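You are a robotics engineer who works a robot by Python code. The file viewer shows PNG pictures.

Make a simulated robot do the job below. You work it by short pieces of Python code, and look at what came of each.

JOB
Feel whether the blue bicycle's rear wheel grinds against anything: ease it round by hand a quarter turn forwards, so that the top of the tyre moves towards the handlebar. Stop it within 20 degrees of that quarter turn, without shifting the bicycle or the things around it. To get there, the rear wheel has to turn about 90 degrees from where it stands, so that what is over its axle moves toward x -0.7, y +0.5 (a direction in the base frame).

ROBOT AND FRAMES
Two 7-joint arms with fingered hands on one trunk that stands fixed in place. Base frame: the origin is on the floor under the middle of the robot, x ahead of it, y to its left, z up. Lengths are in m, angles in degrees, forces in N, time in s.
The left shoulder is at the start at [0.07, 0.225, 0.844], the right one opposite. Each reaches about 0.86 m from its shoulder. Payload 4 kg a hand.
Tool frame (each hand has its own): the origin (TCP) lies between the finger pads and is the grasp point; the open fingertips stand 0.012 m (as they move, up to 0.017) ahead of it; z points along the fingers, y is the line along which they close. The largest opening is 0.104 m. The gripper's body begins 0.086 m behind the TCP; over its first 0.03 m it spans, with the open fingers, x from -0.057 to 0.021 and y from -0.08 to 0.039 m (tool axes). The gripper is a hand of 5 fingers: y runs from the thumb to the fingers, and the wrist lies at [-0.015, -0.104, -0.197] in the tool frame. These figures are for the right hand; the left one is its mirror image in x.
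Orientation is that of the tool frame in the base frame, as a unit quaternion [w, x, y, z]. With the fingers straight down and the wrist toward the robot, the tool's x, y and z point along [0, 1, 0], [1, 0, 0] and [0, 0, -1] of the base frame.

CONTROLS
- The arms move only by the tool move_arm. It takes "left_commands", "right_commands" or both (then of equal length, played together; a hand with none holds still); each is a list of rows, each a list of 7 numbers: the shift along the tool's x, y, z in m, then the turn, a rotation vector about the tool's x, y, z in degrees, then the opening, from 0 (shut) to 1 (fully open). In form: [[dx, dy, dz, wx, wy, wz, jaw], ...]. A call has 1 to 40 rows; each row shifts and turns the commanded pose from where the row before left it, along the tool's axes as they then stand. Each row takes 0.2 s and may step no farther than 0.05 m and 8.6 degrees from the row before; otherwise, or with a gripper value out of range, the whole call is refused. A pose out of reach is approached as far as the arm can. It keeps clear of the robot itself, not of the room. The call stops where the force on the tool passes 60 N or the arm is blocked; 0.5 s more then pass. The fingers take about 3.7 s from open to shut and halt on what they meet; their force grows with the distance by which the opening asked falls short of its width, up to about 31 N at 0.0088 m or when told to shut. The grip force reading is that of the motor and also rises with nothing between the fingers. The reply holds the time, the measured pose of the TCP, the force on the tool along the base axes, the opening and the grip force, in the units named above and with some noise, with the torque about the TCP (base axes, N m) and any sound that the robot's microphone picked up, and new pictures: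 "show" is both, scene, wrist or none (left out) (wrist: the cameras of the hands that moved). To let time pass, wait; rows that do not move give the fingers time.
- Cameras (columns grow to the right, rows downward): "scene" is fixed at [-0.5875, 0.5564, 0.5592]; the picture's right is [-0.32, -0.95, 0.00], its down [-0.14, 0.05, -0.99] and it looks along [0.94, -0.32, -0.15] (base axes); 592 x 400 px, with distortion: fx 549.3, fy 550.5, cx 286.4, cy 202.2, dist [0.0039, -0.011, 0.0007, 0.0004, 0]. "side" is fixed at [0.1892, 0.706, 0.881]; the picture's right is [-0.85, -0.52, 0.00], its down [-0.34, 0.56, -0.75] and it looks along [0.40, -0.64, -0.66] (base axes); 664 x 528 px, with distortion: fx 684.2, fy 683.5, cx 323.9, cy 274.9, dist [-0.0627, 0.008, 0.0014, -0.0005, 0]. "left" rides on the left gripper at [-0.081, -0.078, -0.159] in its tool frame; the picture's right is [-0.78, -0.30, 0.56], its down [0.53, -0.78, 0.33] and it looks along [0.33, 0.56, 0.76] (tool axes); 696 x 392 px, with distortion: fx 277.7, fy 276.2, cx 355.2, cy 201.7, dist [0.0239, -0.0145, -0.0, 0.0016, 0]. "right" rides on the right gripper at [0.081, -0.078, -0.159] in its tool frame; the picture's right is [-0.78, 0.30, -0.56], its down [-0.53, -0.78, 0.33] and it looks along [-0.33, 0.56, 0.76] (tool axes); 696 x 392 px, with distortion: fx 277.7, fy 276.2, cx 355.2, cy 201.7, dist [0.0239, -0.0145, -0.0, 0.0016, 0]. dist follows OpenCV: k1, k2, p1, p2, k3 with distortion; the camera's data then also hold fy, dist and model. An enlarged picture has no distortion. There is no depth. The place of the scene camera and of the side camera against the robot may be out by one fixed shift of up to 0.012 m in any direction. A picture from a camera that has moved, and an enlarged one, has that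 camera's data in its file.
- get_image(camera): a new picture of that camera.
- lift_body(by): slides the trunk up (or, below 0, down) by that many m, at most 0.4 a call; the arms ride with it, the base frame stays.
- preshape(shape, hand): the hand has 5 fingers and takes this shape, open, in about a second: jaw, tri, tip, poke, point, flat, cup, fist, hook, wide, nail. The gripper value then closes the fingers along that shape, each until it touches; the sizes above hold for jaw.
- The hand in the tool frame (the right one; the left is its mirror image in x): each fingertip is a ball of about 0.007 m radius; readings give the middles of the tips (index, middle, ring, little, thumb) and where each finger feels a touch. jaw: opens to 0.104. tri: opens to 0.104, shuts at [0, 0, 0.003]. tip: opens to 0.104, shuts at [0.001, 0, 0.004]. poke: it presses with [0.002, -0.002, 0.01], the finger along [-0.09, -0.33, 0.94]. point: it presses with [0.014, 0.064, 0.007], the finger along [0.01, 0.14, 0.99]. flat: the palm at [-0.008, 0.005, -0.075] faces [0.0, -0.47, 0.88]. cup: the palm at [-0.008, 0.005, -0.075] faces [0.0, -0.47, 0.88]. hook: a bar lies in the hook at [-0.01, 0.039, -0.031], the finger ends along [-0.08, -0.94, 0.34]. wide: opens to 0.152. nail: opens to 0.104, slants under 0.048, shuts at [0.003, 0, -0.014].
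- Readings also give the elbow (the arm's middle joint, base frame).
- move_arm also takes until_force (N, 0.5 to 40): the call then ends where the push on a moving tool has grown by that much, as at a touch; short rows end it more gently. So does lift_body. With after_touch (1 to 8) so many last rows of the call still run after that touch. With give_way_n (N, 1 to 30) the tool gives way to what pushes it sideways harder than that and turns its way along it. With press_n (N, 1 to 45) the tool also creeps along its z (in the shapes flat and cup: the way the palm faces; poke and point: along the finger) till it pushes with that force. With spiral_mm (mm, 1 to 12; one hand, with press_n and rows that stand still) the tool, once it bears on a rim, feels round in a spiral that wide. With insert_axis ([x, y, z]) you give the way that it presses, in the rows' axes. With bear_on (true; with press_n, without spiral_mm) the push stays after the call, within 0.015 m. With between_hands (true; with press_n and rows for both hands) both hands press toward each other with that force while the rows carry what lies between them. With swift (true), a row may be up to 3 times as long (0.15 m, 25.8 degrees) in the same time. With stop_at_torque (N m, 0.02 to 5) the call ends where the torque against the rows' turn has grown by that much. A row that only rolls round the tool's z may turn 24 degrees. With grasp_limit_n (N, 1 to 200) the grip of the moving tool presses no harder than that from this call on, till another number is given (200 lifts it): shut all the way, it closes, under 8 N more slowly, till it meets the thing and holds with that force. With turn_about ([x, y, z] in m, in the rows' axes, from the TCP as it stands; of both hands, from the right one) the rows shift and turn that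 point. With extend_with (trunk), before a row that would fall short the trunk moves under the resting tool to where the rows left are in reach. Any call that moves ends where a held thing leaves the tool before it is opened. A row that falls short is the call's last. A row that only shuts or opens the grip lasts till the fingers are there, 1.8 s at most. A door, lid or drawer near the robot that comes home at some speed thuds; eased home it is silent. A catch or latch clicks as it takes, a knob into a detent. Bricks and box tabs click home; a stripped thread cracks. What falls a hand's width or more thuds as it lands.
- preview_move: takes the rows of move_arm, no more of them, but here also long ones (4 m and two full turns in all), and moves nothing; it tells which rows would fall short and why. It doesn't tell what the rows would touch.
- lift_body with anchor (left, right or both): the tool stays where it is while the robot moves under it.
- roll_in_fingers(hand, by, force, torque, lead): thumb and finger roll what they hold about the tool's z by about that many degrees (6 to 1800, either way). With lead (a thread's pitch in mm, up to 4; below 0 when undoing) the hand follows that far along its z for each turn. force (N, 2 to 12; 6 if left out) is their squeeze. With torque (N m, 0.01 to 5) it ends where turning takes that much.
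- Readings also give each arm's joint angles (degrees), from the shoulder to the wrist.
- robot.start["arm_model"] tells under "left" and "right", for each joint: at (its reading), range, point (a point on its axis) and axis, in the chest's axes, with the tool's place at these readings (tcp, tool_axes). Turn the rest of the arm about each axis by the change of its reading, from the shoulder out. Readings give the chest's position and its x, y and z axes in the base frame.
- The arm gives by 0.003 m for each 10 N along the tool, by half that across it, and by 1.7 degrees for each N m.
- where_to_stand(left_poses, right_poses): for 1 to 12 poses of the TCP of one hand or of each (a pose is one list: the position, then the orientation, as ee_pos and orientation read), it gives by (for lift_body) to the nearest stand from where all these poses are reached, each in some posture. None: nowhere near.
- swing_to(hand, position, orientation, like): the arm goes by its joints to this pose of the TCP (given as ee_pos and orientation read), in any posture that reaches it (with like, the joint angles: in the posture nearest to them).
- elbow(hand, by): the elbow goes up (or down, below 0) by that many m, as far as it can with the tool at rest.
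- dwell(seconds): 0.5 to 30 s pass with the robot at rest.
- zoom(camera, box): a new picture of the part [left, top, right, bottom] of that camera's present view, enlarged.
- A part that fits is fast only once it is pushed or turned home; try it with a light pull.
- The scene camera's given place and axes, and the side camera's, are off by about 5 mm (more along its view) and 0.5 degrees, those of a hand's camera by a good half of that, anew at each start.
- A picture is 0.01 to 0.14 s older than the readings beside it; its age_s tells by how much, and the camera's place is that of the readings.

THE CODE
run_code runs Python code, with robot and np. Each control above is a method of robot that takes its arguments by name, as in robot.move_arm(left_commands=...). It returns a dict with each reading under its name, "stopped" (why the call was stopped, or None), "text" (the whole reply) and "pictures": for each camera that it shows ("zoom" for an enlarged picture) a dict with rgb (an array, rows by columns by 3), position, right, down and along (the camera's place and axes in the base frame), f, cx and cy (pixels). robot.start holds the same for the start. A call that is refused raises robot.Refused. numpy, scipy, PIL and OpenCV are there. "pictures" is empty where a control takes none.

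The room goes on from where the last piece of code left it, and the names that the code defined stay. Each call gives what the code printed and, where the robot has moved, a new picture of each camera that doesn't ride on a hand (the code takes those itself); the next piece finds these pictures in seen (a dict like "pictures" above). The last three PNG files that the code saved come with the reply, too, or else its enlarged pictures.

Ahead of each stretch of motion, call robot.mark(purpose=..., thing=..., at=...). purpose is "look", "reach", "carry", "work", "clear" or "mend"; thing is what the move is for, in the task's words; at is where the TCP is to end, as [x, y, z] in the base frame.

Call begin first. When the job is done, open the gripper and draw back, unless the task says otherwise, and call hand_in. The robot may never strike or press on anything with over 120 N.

Request:
begin()

```text
The code runs in /workdir/runs/start0.
time_s: 0.0
left_ee_pos: [0.2772, 0.3435, 0.4147]
left_orientation: [-0.001, 0.707, 0.707, 0.0]
left_force: [-0.6, -0.1, 0.2]
left_wrist_torque: [0.02, 0.02, 0.02]
left_gripper_width: 0.1038
left_grip_force: 0.1
left_shape: jaw
left_fingertips: [[-0.0068, 0.0576, 0.0031], [0.0112, 0.0598, 0.0048], [0.0281, 0.0603, -0.0002], [0.0435, 0.0568, -0.0194], [0.0002, -0.0591, 0.002]]
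left_joint angles: [-53.4, 39.1, 15.5, 134.3, 21.4, -46.0, 23.9]
left_elbow: [-0.1233, 0.4383, 0.6778]
right_ee_pos: [0.3673, 0.0614, 0.4834]
right_orientation: [0.0, 0.707, 0.708, 0.0]
right_force: [0.0, 0.1, 0.1]
right_wrist_torque: [-0.01, -0.03, -0.03]
right_gripper_width: 0.1037
right_grip_force: 0.1
right_shape: jaw
right_fingertips: [[0.0066, 0.058, 0.003], [-0.0108, 0.0587, 0.0034], [-0.0284, 0.0592, 0.0004], [-0.0425, 0.0564, -0.0192], [-0.0007, -0.0596, 0.0013]]
right_joint angles: [4.1, -7.3, -53.8, 116.5, -30.5, -99.3, 41.9]
right_elbow: [0.1067, -0.1657, 0.5213]
trunk travel left (down, up): [-0.339, 0.601]
chest position: [-0.0001, -0.0008, 0.8435]
chest axes: [[1.0, 0.0002, 0.0], [-0.0002, 1.0, -0.0002], [0.0, 0.0002, 1.0]]
at 0 s; pictures: scene, side
```

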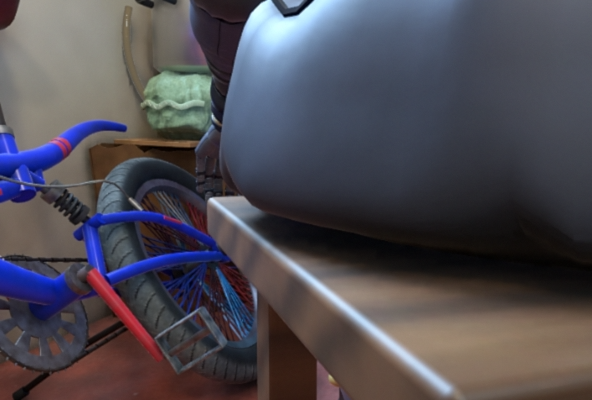

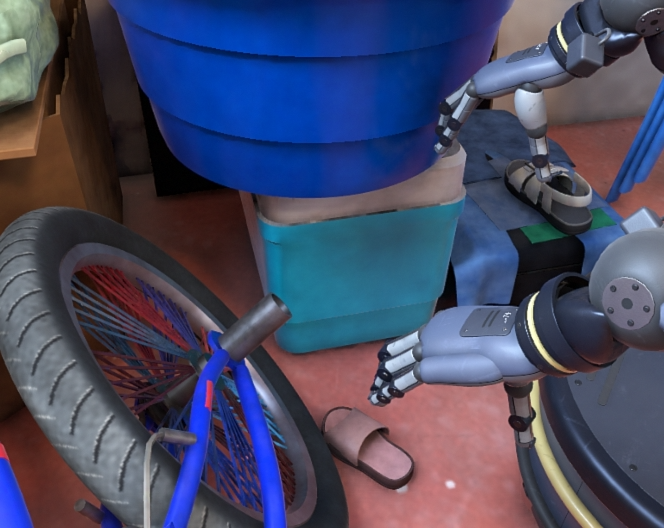

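```python
from PIL import Image
import json
print(robot.start.keys())
print(json.dumps(robot.start['arm_model'],default=lambda o: np.asarray(o).tolist()))
P={}
for c in ['scene','side','left','right']:
    r=robot.get_image(camera=c)
    p=r['pictures'][c]; P[c]=p
    print(c,{k:v for k,v in p.items() if k!='rgb'})
    Image.fromarray(p['rgb']).save(f'{c}0.png')
Image.fromarray(P['left']['rgb']).resize((1392,784),Image.LANCZOS).save('l.png')
Image.fromarray(P['right']['rgb']).resize((1392,784),Image.LANCZOS).save('r.png')
Image.fromarray(P['side']['rgb']).resize((1328,1056),Image.LANCZOS).save('s.png')
```

```text
dict_keys(['stopped', 'text', 'time_s', 'left_ee_pos', 'left_orientation', 'left_force', 'left_wrist_torque', 'left_gripper_width', 'left_grip_force', 'left_shape', 'left_fingertips', 'left_joint angles', 'left_elbow', 'right_ee_pos', 'right_orientation', 'right_force', 'right_wrist_torque', 'right_gripper_width', 'right_grip_force', 'right_shape', 'right_fingertips', 'right_joint angles', 'right_elbow', 'trunk travel left (down, up)', 'chest position', 'chest axes', 'pictures', 'arm_model'])
{"left": {"at": [-53.41, 39.06, 15.47, 134.26, 21.39, -45.97, 23.93], "range": [[-66.0, 170.0], [-23.0, 147.0], [-147.0, 147.0], [2.0, 144.0], [-164.0, 164.0], [-115.0, 115.0], [-172.0, 172.0]], "point": [[0.07, 0.1548, 0.0001], [0.07, 0.2248, 0.0001], [0.0082, 0.2872, -0.0457], [-0.1216, 0.437, -0.1661], [-0.027, 0.42, -0.1979], [0.1718, 0.3585, -0.2315], [0.2049, 0.3586, -0.2755]], "axis": [[0.0, -1.0, -0.0002], [0.5962, 0.0001, -0.8029], [0.6234, -0.6302, 0.4628], [-0.3286, -0.7482, -0.5763], [-0.9432, 0.2914, 0.1594], [-0.3237, -0.9141, -0.2442], [-0.6019, -0.0002, 0.7985]], "slides": [false, false, false, false, false, false, false], "tcp": [0.2763, 0.3436, -0.4288],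 "tool_axes": [[-0.0003, 1.0, 0.0], [1.0, 0.0003, 0.0002], [0.0002, 0.0, -1.0]]}, "right": {"at": [4.09, -7.29, -53.77, 116.49, -30.49, -99.28, 41.89], "range": [[-66.0, 170.0], [-23.0, 147.0], [-147.0, 147.0], [2.0, 144.0], [-164.0, 164.0], [-115.0, 115.0], [-172.0, 172.0]], "point": [[0.07, -0.1552, 0.0], [0.07, -0.2252, 0.0], [0.077, -0.2126, -0.0979], [0.105, -0.1672, -0.3236], [0.16, -0.0924, -0.2834], [0.2632, 0.0466, -0.1631], [0.2963, 0.0466, -0.2071]], "axis": [[0.0, -1.0, -0.0002], [-0.9974, 0.0, -0.0714], [0.0708, 0.127, -0.9894], [0.8099, -0.5863, -0.0173], [0.4895, 0.6595, 0.5705], [0.534, -0.7439, 0.4017], [0.6014, 0.0003, -0.7989]], "slides": [false, false, false, false, false, false, false], "tcp": [0.3675, 0.0617, -0.3604], "tool_axes": [[-0.0007, 1.0, -0.0001], [1.0, 0.0007, -0.0005], [-0.0005, -0.0001, -1.0]]}}
scene {'position': array([-0.5875,  0.5564,  0.5592]), 'right': array([-0.322 , -0.9468,  0.    ]), 'down': array([-0.1442,  0.049 , -0.9883]), 'along': array([ 0.9357, -0.3182, -0.1523]), 'f': 549.3, 'cx': 286.4, 'cy': 202.2, 'fy': 550.5, 'dist': array([ 0.0039, -0.011 ,  0.0007,  0.0004,  0.    ]), 'model': 'radial', 'age_s': 0.075}
side {'position': array([0.1892, 0.706 , 0.881 ]), 'right': array([-0.8515, -0.5244,  0.    ]), 'down': array([-0.3442,  0.5589, -0.7544]), 'along': array([ 0.3956, -0.6424, -0.6564]), 'f': 684.2, 'cx': 323.9, 'cy': 274.9, 'fy': 683.5, 'dist': array([-0.0627,  0.008 ,  0.0014, -0.0005,  0.    ]), 'model': 'radial', 'age_s': 0.059}
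left {'position': array([0.1977, 0.2638, 0.574 ]), 'right': array([-0.2956, -0.7767, -0.5562]), 'down': array([-0.7777,  0.5336, -0.332 ]), 'along': array([ 0.5547,  0.3344, -0.7619]), 'f': 277.7, 'cx': 355.2, 'cy': 201.7, 'fy': 276.2, 'dist': array([ 0.0239, -0.0145, -0.    ,  0.0016,  0.    ]), 'model': 'radial', 'age_s': 0.046}
right {'position': array([0.2888, 0.1422, 0.6422]), 'right': array([ 0.296 , -0.7759,  0.5572]), 'down': array([-0.7764, -0.5352, -0.3328]), 'along': array([ 0.5564, -0.3342, -0.7608]), 'f': 277.7, 'cx': 355.2, 'cy': 201.7, 'fy': 276.2, 'dist': array([ 0.0239, -0.0145, -0.    ,  0.0016,  0.    ]), 'model': 'radial', 'age_s': 0.028}
at 0 s; pictures: l.png, r.png, s.png
```

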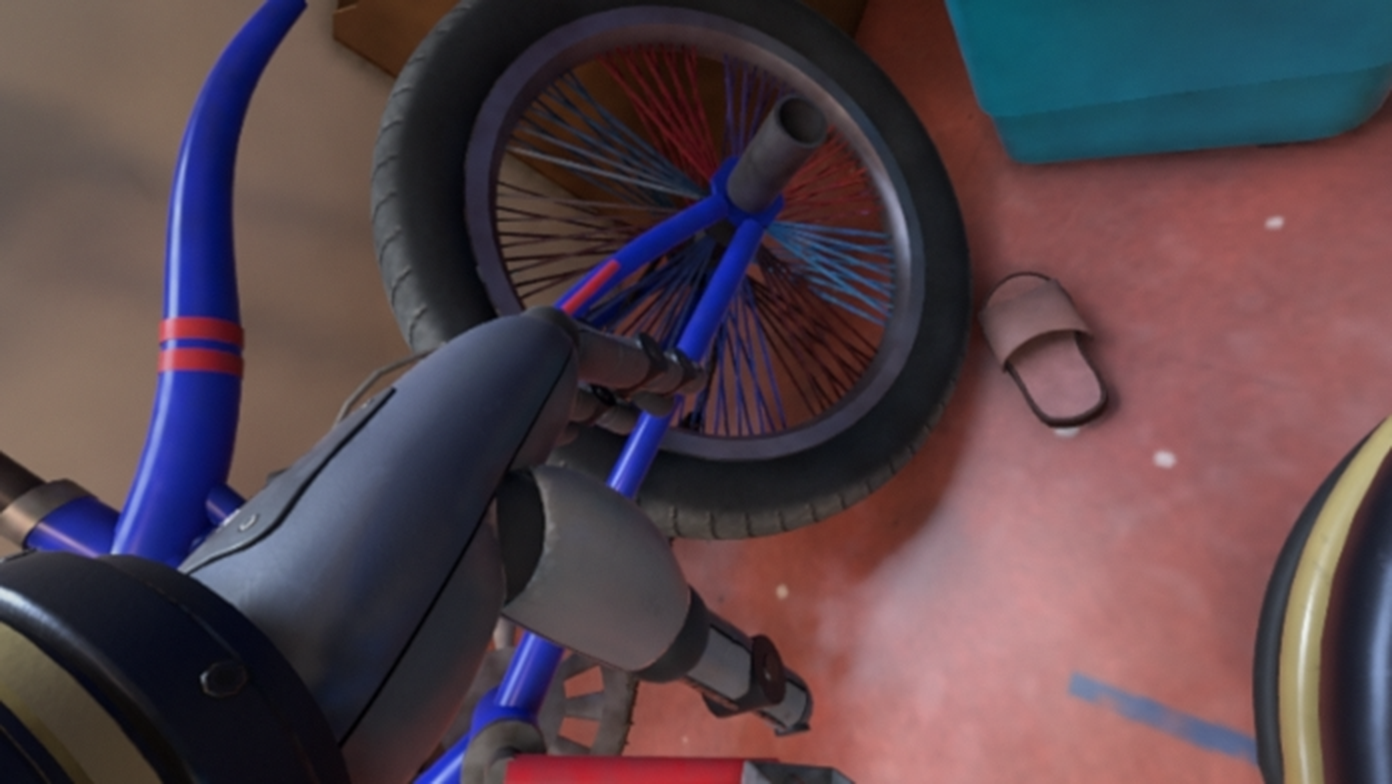

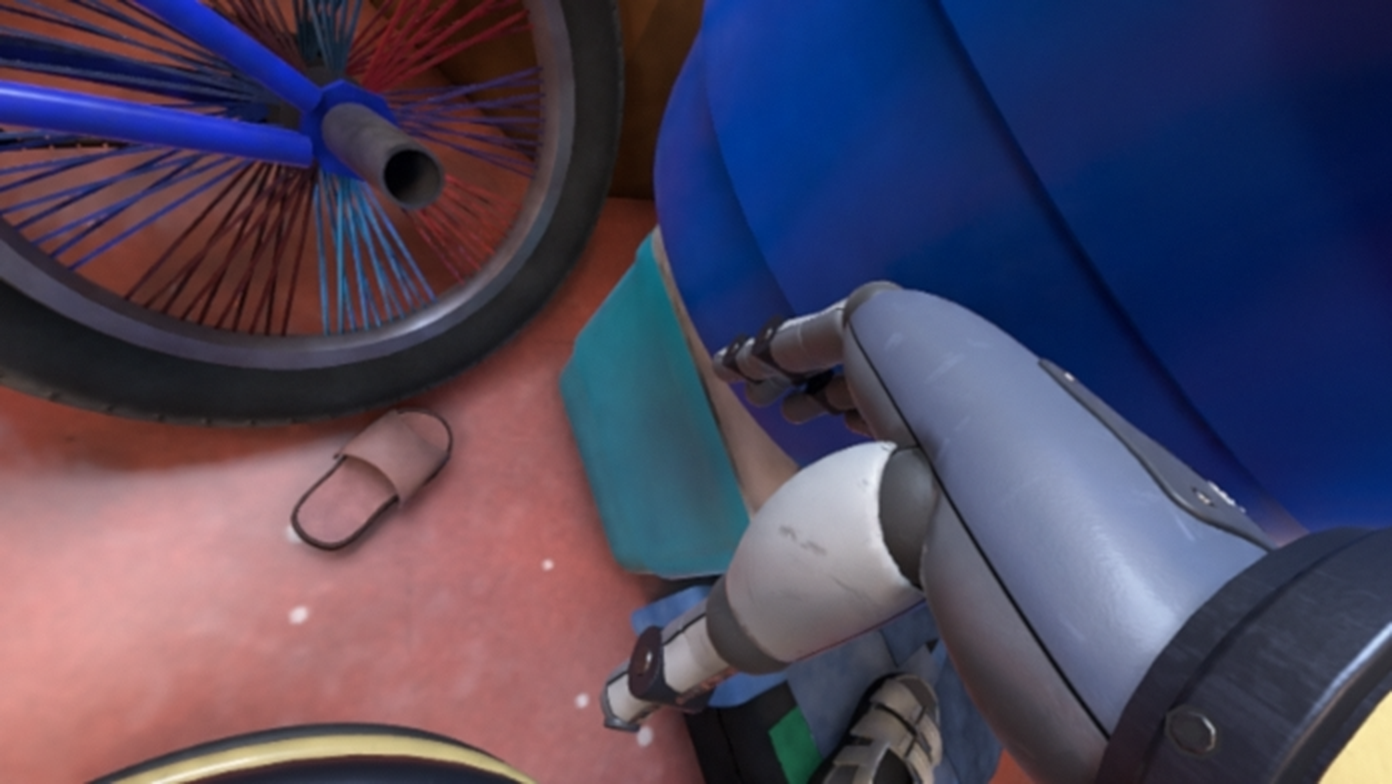

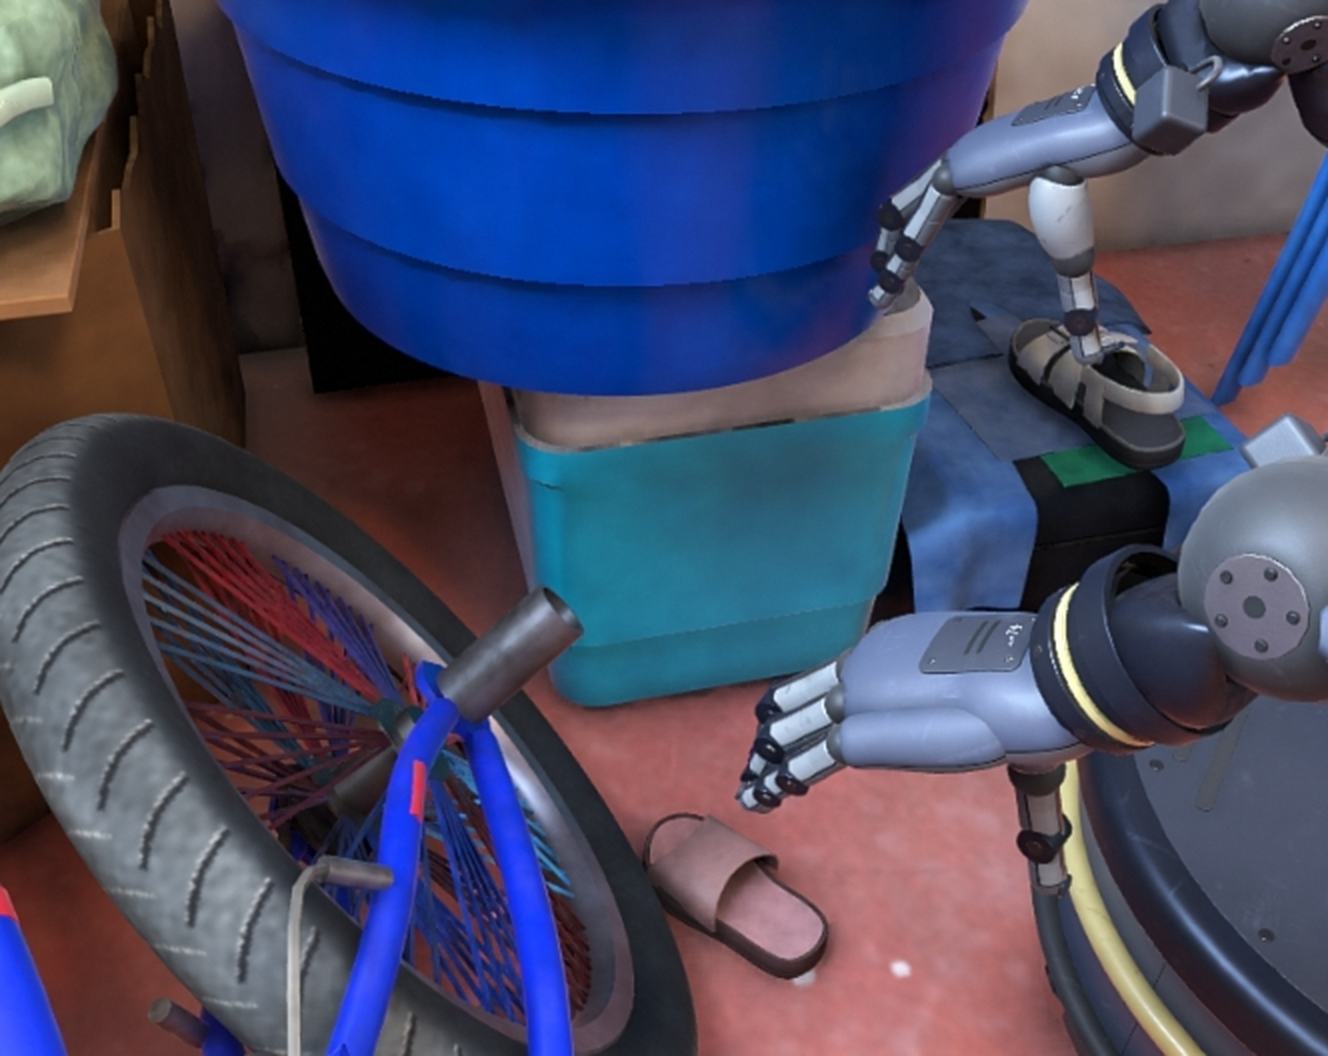

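```python
Z={}
r=robot.zoom(camera='scene',box=[0,100,300,400]); Z['scene']=r['pictures']['zoom']; print({k:(v if k!='rgb' else v.shape) for k,v in Z['scene'].items()})
r=robot.zoom(camera='side',box=[0,180,360,528]); Z['side']=r['pictures']['zoom']; print({k:(v if k!='rgb' else v.shape) for k,v in Z['side'].items()})
r=robot.zoom(camera='left',box=[160,0,510,290]); Z['left']=r['pictures']['zoom']; print({k:(v if k!='rgb' else v.shape) for k,v in Z['left'].items()})
for k in Z: Image.fromarray(Z[k]['rgb']).save(f'z_{k}.png')
```

```text
{'position': array([-0.5875,  0.5564,  0.5592]), 'right': array([-0.322 , -0.9468,  0.    ]), 'down': array([-0.1442,  0.049 , -0.9883]), 'along': array([ 0.9357, -0.3182, -0.1523]), 'f': 732.0, 'cx': 411.0, 'cy': 136.0, 'age_s': 0.075, 'rgb': (399, 592, 3)}
{'position': array([0.1892, 0.706 , 0.881 ]), 'right': array([-0.8515, -0.5244,  0.    ]), 'down': array([-0.3442,  0.5589, -0.7544]), 'along': array([ 0.3956, -0.6424, -0.6564]), 'f': 1008.7, 'cx': 530.7, 'cy': 142.4, 'age_s': 0.059, 'rgb': (524, 664, 3)}
{'position': array([0.1977, 0.2638, 0.574 ]), 'right': array([-0.2956, -0.7767, -0.5562]), 'down': array([-0.7777,  0.5336, -0.332 ]), 'along': array([ 0.5547,  0.3344, -0.7619]), 'f': 373.1, 'cx': 375.4, 'cy': 270.3, 'age_s': 0.046, 'rgb': (390, 696, 3)}
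at 0 s; pictures: z_scene.png, z_side.png, z_left.png
```

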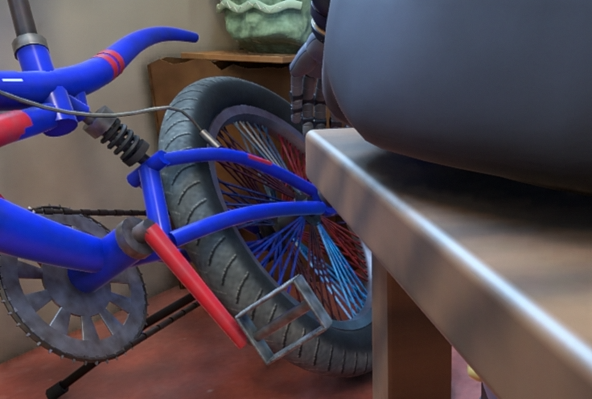

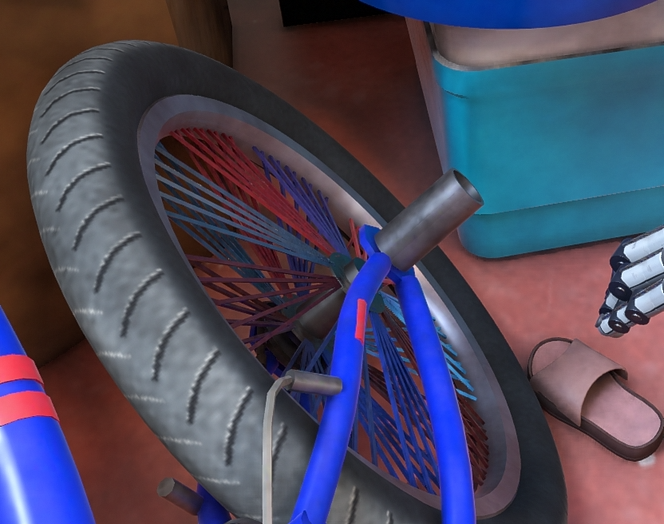

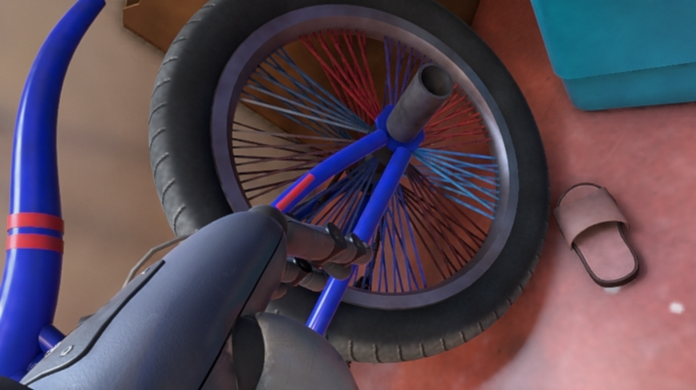

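```python
import cv2
from scipy.optimize import least_squares
from scipy.spatial.transform import Rotation as Rot
def K_(p): return np.array([[p['f'],0,p['cx']],[0,p.get('fy',p['f']),p['cy']],[0,0,1.]])
def D_(p): return np.asarray(p.get('dist',np.zeros(5)),float)
def Rm(p): return np.array([p['right'],p['down'],p['along']])
def ray(p,uv):
    n=cv2.undistortPoints(np.array(uv,float).reshape(-1,1,2),K_(p),D_(p)).reshape(-1,2)
    d=np.c_[n,np.ones(len(n))]@Rm(p)
    return d/np.linalg.norm(d,axis=1,keepdims=True)
def proj(p,X):
    X=np.atleast_2d(X); c=(X-p['position'])@Rm(p).T
    uv,_=cv2.projectPoints(c.reshape(-1,1,3),np.zeros(3),np.zeros(3),K_(p),D_(p))
    uv=uv.reshape(-1,2); 
    bad=(c[:,2]<0.01)|(np.hypot(c[:,0],c[:,1])>1.8*np.abs(c[:,2])); uv[bad]=np.nan
    return uv
def tri(obs):
    A=np.zeros((3,3));b=np.zeros(3)
    for p,uv in obs:
        d=ray(p,uv)[0];M=np.eye(3)-np.outer(d,d);A+=M;b+=M@p['position']
    X=np.linalg.solve(A,b)
    return X,[np.round(proj(p,X)[0]-uv,1) for p,uv in obs]
h=lambda *a: (np.array(a,float)+.5)/2-.5
print('peg end',tri([(P['left'],h(803,121)),(P['right'],h(413,177)),(P['side'],h(563,612))]))
print('peg base',tri([(P['left'],h(750,188)),(P['right'],h(348,130)),(P['side'],h(460,695))]))
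print('white dot',tri([(P['left'],h(1164,459)),(P['right'],h(299,614)),(P['side'],h(901,968))]))
print('red mark end',tri([(P['left'],h(614,263)),(Z['scene'],np.array([271,163])),(P['side'],h(420,762))]))
rim={'left':[(466,180),(478,125),(510,70),(560,30),(620,10),(680,8),(740,22),(800,57),(850,102),(890,160),(915,220),(924,280),(915,335),(885,390),(840,432),(790,454),(730,460),(680,453),(495,305),(473,245)],
'right':[(0,268),(60,310),(130,343),(200,362),(280,369),(350,361),(420,338),(490,292),(540,235),(567,165),(573,90),(563,20)],
'side':[(120,545),(128,510),(165,487),(215,490),(280,517),(350,567),(420,635),(540,780),(590,870),(622,950),(632,1000),(620,1045),(128,600),(160,680),(215,775),(270,850)]}
rim={k:h(*v) for k,v in rim.items()}
def axis(a,e): return np.array([np.cos(e)*np.cos(a),np.cos(e)*np.sin(a),np.sin(e)])
def circ(c,n,R,N=720):
    u=np.cross(n,[0,0,1.]);u/=np.linalg.norm(u);v=np.cross(u,n)
    t=np.linspace(0,2*np.pi,N)
    return c+R*(np.outer(np.cos(t),v)+np.outer(np.sin(t),u))
def res(x):
    c=x[:3];n=axis(*x[3:5]);o=[]
    for k,v in rim.items():
        uv=proj(P[k],circ(c,n,x[5],4000))
        o+=list(np.nanmin(np.linalg.norm(uv[None]-v[:,None],axis=2),axis=1))
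    return np.array(o)
s=least_squares(res,[0.55,0.4,0.27,-2.2,0.4,0.21],diff_step=1e-3)
print(s.x,axis(*s.x[3:5]),np.round(s.fun,1))
```

```text
peg end (array([0.53188652, 0.24116765, 0.32711725]), [array([-3.1, -2.9]), array([1.7, 2.2]), array([1.5, 3.5])])
peg base (array([0.56570019, 0.29810244, 0.28700796]), [array([-3.9, -2.2]), array([3.7, 2.2]), array([3.1, 4.8])])
white dot (array([0.3101    , 0.15852077, 0.02334239]), [array([-3.1, -3. ]), array([0.4, 0.3]), array([3.5, 2.3])])
red mark end (array([0.51640134, 0.39639445, 0.35034134]), [array([-3.2, -2.2]), array([ 6.2, -1.2]), array([-3.1,  9.7])])
[ 0.59307901  0.32961189  0.24887068 -2.17076915  0.58960679  0.21061863] [-0.46928924 -0.68599819  0.55603425] [1.5 3.2 4.3 4.4 3.6 2.1 0.6 1.  0.5 0.1 1.2 2.6 2.6 1.8 2.2 2.5 2.1 2.
 0.4 0.8 1.7 0.2 0.7 0.6 0.3 1.7 3.1 4.  2.4 1.9 1.7 1.4 3.6 5.9 5.  4.4
 4.4 3.3 1.2 1.  0.6 0.9 0.4 2.3 1.2 1.1 1.9 2. ]
at 0 s; pictures: none, as the robot has not moved
```

```python
def zm(cam,box):
    return robot.zoom(camera=cam,box=box)['pictures']['zoom']
def toolR(q): return Rot.from_quat([q[1],q[2],q[3],q[0]]).as_matrix()
def tips(r,hand): return np.array(r[hand+'_ee_pos'])+np.array(r[hand+'_fingertips'])@toolR(r[hand+'_orientation']).T
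def draw(p,pts,sc=2,col=(255,255,0),rad=2,img=None):
    im=cv2.resize(p['rgb'],None,fx=sc,fy=sc,interpolation=cv2.INTER_CUBIC) if img is None else img
    if len(pts):
      for u in proj(p,pts):
        if np.isfinite(u).all() and np.abs(u).max()<5000: cv2.circle(im,(int(round((u[0]+.5)*sc-.5)),int(round((u[1]+.5)*sc-.5))),rad,col,-1)
    return im
def save(im,n): Image.fromarray(im).save(n)
T=np.r_[tips(robot.start,'left'),tips(robot.start,'right')]
Z['a']=zm('side',[340,330,560,505]); Z['b']=zm('side',[400,60,600,220])
save(draw(Z['a'],T),'a.png');save(draw(Z['b'],T),'b.png')
Z['c']=zm('scene',[80,130,280,265]);save(draw(Z['c'],T),'c.png')
```

```text
at 0 s; pictures: a.png, b.png, c.png
```

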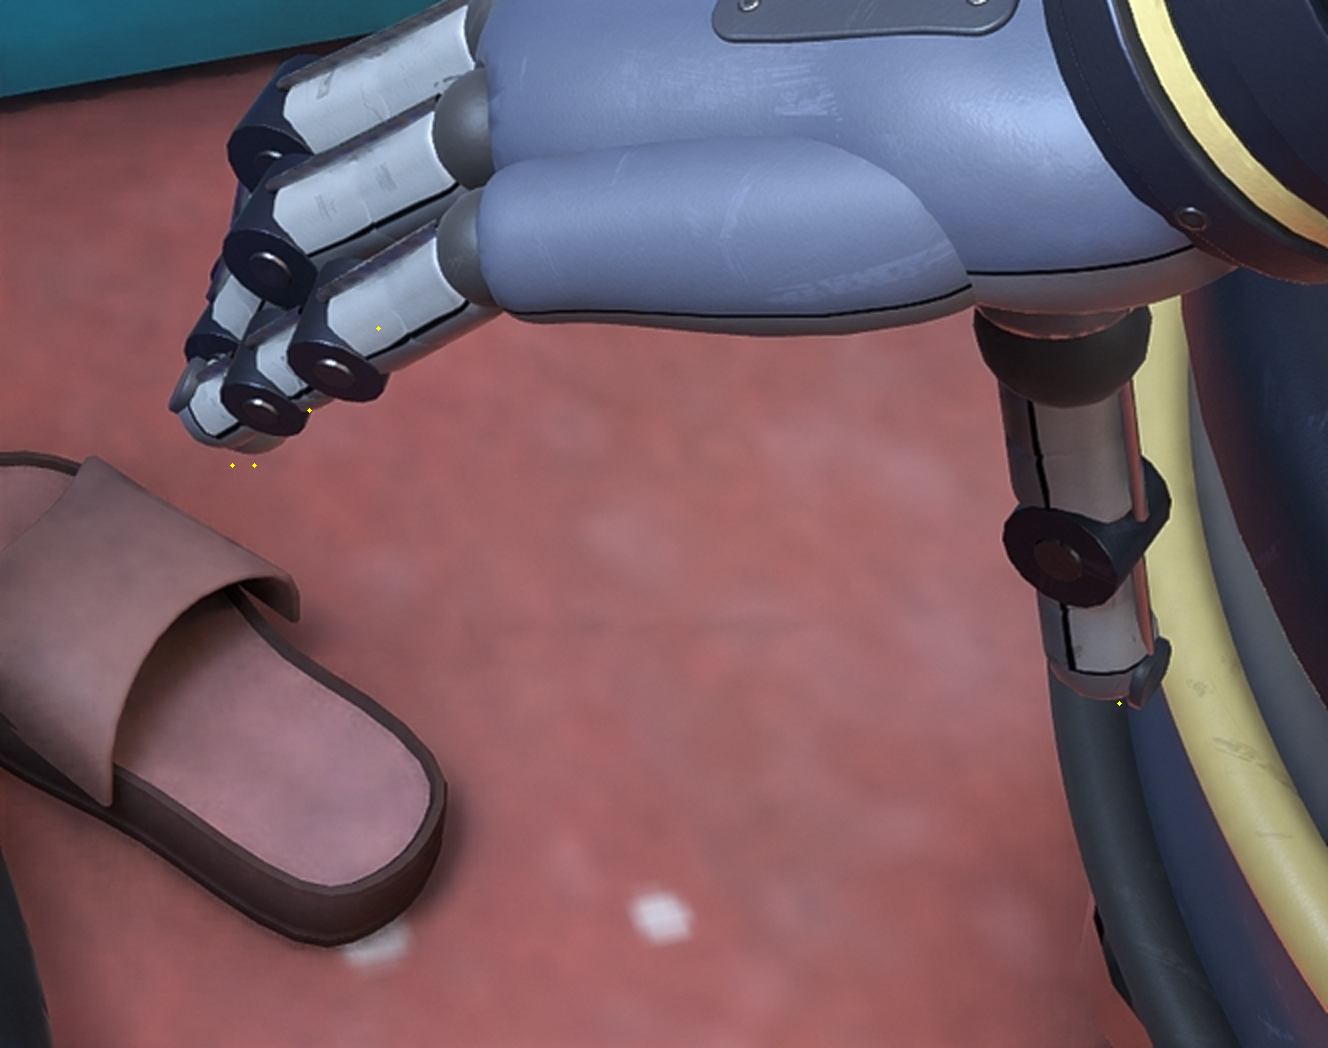

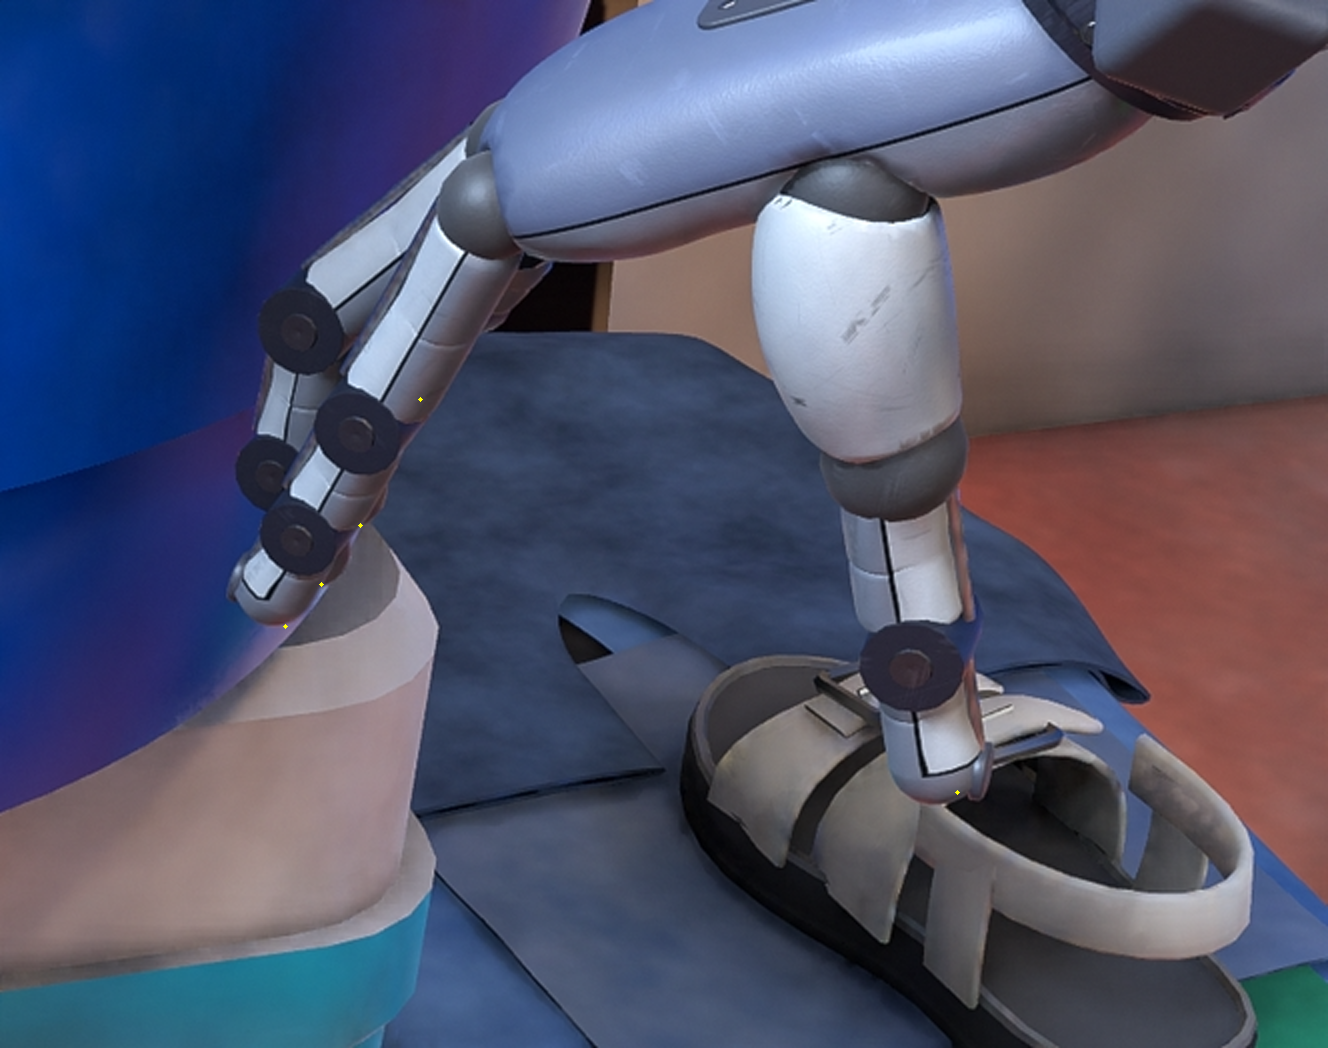

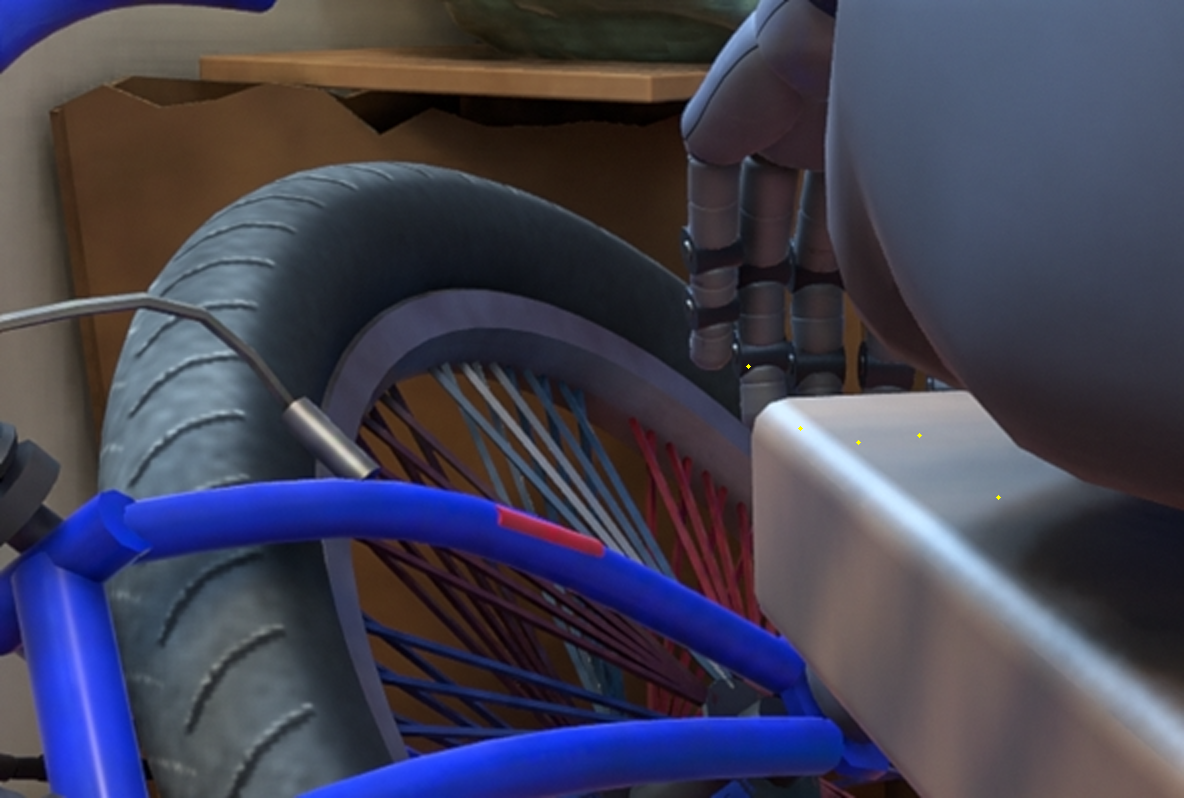

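```python
cams=['scene','side','left','right']
def corr(p,d):
    q=dict(p);Rr=Rot.from_rotvec(d[3:]).as_matrix()
    q['position']=p['position']+d[:3]
    for k in ['right','down','along']: q[k]=Rr@p[k]
    return q
TL=tips(robot.start,'left');TR=tips(robot.start,'right')
known=[('side',Z['a'],h(1100,660),TL[4]),('side',Z['a'],h(220,415),TL[3]),('side',Z['b'],h(272,592),TR[0]),('side',Z['b'],h(932,765),TR[4]),('scene',Z['c'],h(711,348),TL[3])]
lm={'peg':[('left',P['left'],h(803,121)),('right',P['right'],h(413,177)),('side',Z['side'],np.array([468,188.]))],
'dot':[('left',P['left'],h(1164,459)),('right',P['right'],h(299,614)),('side',Z['a'],h(662,918))],
'dot2':[('left',P['left'],h(1274,222)),('right',P['right'],h(548,565))],
'horn':[('left',Z['left'],np.array([96,-3.])),('scene',Z['scene'],np.array([198,38.]))],
'noodle':[('side',Z['side'],np.array([291,380.])),('scene',Z['c'],h(297,408))],
'noodle2':[('side',Z['side'],np.array([341,385.])),('scene',Z['c'],h(367,472))],
}
del lm['horn']
sil=[('left',P['left'],h((373,190),(380,125),(405,65),(440,18),(385,280),(408,342),(680,538),(740,539),(800,528),(860,501),(910,460),(950,400),(969,330),(970,260),(952,190),(920,120),(870,58),(820,15))),
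('right',P['right'],h((0,385),(100,412),(200,426),(300,424),(400,402),(480,360),(550,295),(600,215),(621,130),(622,40))),
('side',P['side'],h((100,413),(40,432),(0,475),(170,420),(250,452),(330,502),(410,568),(560,732),(620,822),(670,920),(695,1020),(10,730),(50,815),(110,905),(170,975))),
('scene',Z['c'],h((380,161),(300,172),(220,212),(160,275),(120,360),(101,460),(470,175),(560,208),(640,255))),
('scene',Z['scene'],np.array([(340,377.)]))]
rims=[(k,P[k],v) for k,v in rim.items()]+[('scene',Z['c'],h((470,289),(400,303),(345,352),(320,430),(325,560),(355,680),(390,760),(560,307),(650,350),(720,402)))]
ts=np.linspace(0.2,1.6,1401)
def res2(x,parts=False):
    c=x[:3];n=axis(*x[3:5]);Rr,off,Rc,a,b,pegl=x[5:11]
    d={k:x[11+6*i:17+6*i].copy() for i,k in enumerate(cams)};sh=x[35:38]
    pri=[]
    for k in cams:
        f=1 if k in('scene','side') else .6
        pri+=list(d[k][:3]/(0.004*f))+list(d[k][3:]/np.radians(.4*f))
    pri+=list(sh/0.006)
    for k in('scene','side'): d[k][:3]+=sh
    o1=[]
    for k,p,uv,X in known:
        q=corr(p,d[k]);r_=ray(q,uv)[0];v=X-q['position'];o1+=list(np.cross(v,r_)/0.0015)
    o2=[]
    for name,ob in lm.items():
        qs=[(corr(p,d[k]),uv) for k,p,uv in ob];X,_=tri(qs)
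        for q,uv in qs:
            o2+=list(np.cross(X-q['position'],ray(q,uv)[0])/0.0015)
        if name=='peg': o2+=list((X-(c+n*pegl))/0.004)
    o3=[]
    for k,p,uv in rims:
        q=corr(p,d[k]);r_=ray(q,uv);c0=c+n*off
        t=((c0-q['position'])@n)/(r_@n);X=q['position']+r_*t[:,None]
        o3+=list((np.linalg.norm(X-c0,axis=1)-Rr)/0.003)
    o4=[]
    for k,p,uv in sil:
        q=corr(p,d[k]);r_=ray(q,uv)
        X=q['position']+r_[:,None]*ts[None,:,None]-c
        ax=X@n;rad=np.sqrt((X**2).sum(2)-ax**2)
        e=np.sqrt(((rad-Rc)/a)**2+(ax/b)**2).min(1)
        o4+=list((e-1)*np.sqrt(a*b)/0.002)
    if parts: return pri,o1,o2,o3,o4
    return np.r_[pri,o1,o2,o3,o4]
x0=np.r_[0.61,0.35,0.24,-2.17,0.55,0.21,0.025,0.24,0.04,0.04,0.15,np.zeros(27)]
s2=least_squares(res2,x0,x_scale=0.01,loss='soft_l1')
x=s2.x;np.set_printoptions(precision=4,suppress=True,linewidth=150)
print(x[:11],axis(*x[3:5]));print(x[11:35].reshape(4,6),x[35:])
for o in res2(x,True): print(np.round(o,1))
dc={k:x[11+6*i:17+6*i].copy() for i,k in enumerate(cams)}
for k in('scene','side'): dc[k][:3]+=x[35:38]
for name,ob in lm.items(): print(name,tri([(corr(p,dc[k]),uv) for k,p,uv in ob]))
```

```text
[ 0.599   0.3431  0.2368 -2.1639  0.6005  0.211   0.0178  0.179   0.0963  0.053   0.1498] [-0.4612 -0.6841  0.5651]
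[[ 0.0006 -0.0013 -0.0023  0.0027 -0.0026 -0.0148]
 [-0.0004  0.0032  0.0008 -0.0028  0.0097 -0.0012]
 [-0.0001  0.0007  0.0011  0.0005 -0.001   0.0013]
 [-0.001  -0.0014 -0.003  -0.0021  0.0027 -0.0009]] [ 0.0003  0.0032 -0.0029]
[ 0.1 -0.3 -0.6  0.4 -0.4 -2.1 -0.1  0.8  0.2 -0.4  1.4 -0.2 -0.   0.3  0.4  0.1 -0.2  0.3 -0.4 -0.6 -1.3 -0.5  0.6 -0.2  0.   0.5 -0.5]
[ 0.4  0.4 -0.3  0.   0.1 -0.1 -0.1 -0.1  0.1  0.6 -0.3  0.7 -0.4 -1.5 -0.6]
[-0.1  0.2 -0.2  0.2 -0.4  0.   0.1  0.2 -0.1  0.2  0.2  0.4  0.1  0.3 -0.  -0.  -0.3 -0.  -0.1 -0.  -0.   0.2 -0.3  0.2 -0.2  0.3 -0.1  0.   0.
  0.  -0.  -0.  -0.  -0.6 -0.1 -0.2  0.1  0.3  0.6]
[ 0.3 -0.1 -0.3 -0.4 -0.2  0.4  1.  -0.1 -0.4 -0.9 -0.3  0.4  0.  -0.6 -0.2  0.1  0.1  0.3  0.4  0.2 -1.1 -0.4  0.3  0.5  0.4 -0.4 -1.3 -1.9 -0.4
 -0.1 -0.1 -0.1  0.3  0.5  0.2  0.9  2.4  2.3 -0.6 -0.4 -2.1 -1.   0.4  0.6 -0.  -0.5 -0.3  0.2 -0.   0.2  0.5  0.4  0.   0.1 -0.5  0.   0.8  0.7]
[-0.5  0.   0.1  0.3 -0.5 -0.1 -0.1 -0.4 -0.3 -0.2  0.2  0.7  0.4  0.6 -0.2  0.5 -0.  -0.1  0.2 -0.1  0.2  0.7  1.  -0.2 -0.9  0.6  0.6  0.4 -0.1
 -0.2 -0.5 -0.2 -0.7 -0.9 -0.9  0.5  0.7  1.3  0.5  0.1  0.4  0.1 -0.4 -0.1 -0.2 -0.2 -0.1  0.1  0.3 -0.6 -0.9 -1.7  0.4]
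peg (array([0.5307, 0.2415, 0.3232]), [array([-0.3,  0. ]), array([-0.1,  0.5]), array([-0.2, -0.4])])
dot (array([0.3074, 0.1568, 0.0121]), [array([-0. , -0.3]), array([-0.2,  0.2]), array([-0.1,  0.3])])
dot2 (array([ 0.4361, -0.0216,  0.0125]), [array([0.4, 0.1]), array([-0. , -0.2])])
noodle (array([0.4764, 0.4923, 0.4051]), [array([ 0.1, -0.1]), array([-0.2,  0. ])])
noodle2 (array([0.4608, 0.472 , 0.3862]), [array([-0.8,  1.4]), array([ 1.2, -0.7])])
at 0 s; pictures: none, as the robot has not moved
```

```python
s3=least_squares(lambda x:np.r_[res2(x),(x[7]-0.232)/0.002],np.r_[x[:7],0.232,0.042,0.04,x[10:]],x_scale=0.01,loss='soft_l1',f_scale=3)
x=s3.x;print(x[:11],axis(*x[3:5]),s3.cost);print(np.round(res2(x,True)[4],1))
dc={k:x[11+6*i:17+6*i].copy() for i,k in enumerate(cams)}
for k in('scene','side'): dc[k][:3]+=x[35:38]
C=x[:3].copy();N=axis(*x[3:5]);Rrim,off,Rc,ta,tb=x[5:10]
F=np.cross(N,[0,0,1.]);F/=np.linalg.norm(F);U=np.cross(F,N);print(C,N,F,U,np.cross(N,U))
def er(t): t=np.radians(t);return np.cos(t)*U+np.sin(t)*F
def et(t): t=np.radians(t);return -np.sin(t)*U+np.cos(t)*F
def W(t,r,a=0): return C+r*er(t)+a*N
def toW(X):
    v=np.asarray(X)-C;return np.array([np.degrees(np.arctan2(v@F,v@U)),np.hypot(v@F,v@U),v@N]).T
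PC={k:corr(P[k],dc[k]) for k in cams}
def overlay(p,sc=2):
    im=draw(p,[W(t,Rrim,off) for t in range(0,360,3)],sc,(0,255,0),1)
    draw(p,[W(t,Rc+ta,0) for t in range(0,360,3)],sc,(255,255,0),1,im)
    draw(p,[W(t,Rc,tb) for t in range(0,360,3)],sc,(0,255,255),1,im)
    for t in range(-180,180,30):
        draw(p,[W(t,Rc+ta*np.cos(s),tb*np.sin(s)) for s in np.linspace(0,6.28,40)],sc,(255,0,255),1,im)
        u=proj(p,W(t,Rc,tb))[0]*sc
        if np.isfinite(u).all(): cv2.putText(im,str(t),(int(u[0]),int(u[1])),0,0.6,(255,255,255),2)
    return im
save(overlay(corr(Z['side'],dc['side'])),'a.png');save(overlay(corr(Z['scene'],dc['scene'])),'b.png');save(overlay(PC['left']),'c.png')
```

```text
[ 0.5998  0.343   0.2361 -2.1635  0.5992  0.2116  0.0175  0.2315  0.0435  0.0404  0.1498] [-0.4613 -0.6849  0.564 ] 33.232422985801925
[-0.4  0.2  0.1  0.2 -0.3  0.1  0.2 -0.1 -0.1 -0.   0.3  0.6  0.2  0.3 -0.5  0.2 -0.3 -0.5  0.3 -0.2  0.2  0.7  1.  -0.3 -1.2  0.5  0.5  0.4 -0.5
  0.1 -0.2 -1.1 -1.  -0.3  0.3  1.7  1.6  1.5  0.1 -0.1  0.2 -0.  -0.6 -0.2  0.1  0.3  0.3  0.1  0.1 -1.  -1.4 -2.   0.4]
[0.5998 0.343  0.2361] [-0.4613 -0.6849  0.564 ] [-0.8294  0.5586  0.    ] [0.3151 0.4678 0.8258] [-0.8294  0.5586 -0.    ]
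at 0 s; pictures: a.png, b.png, c.png
```

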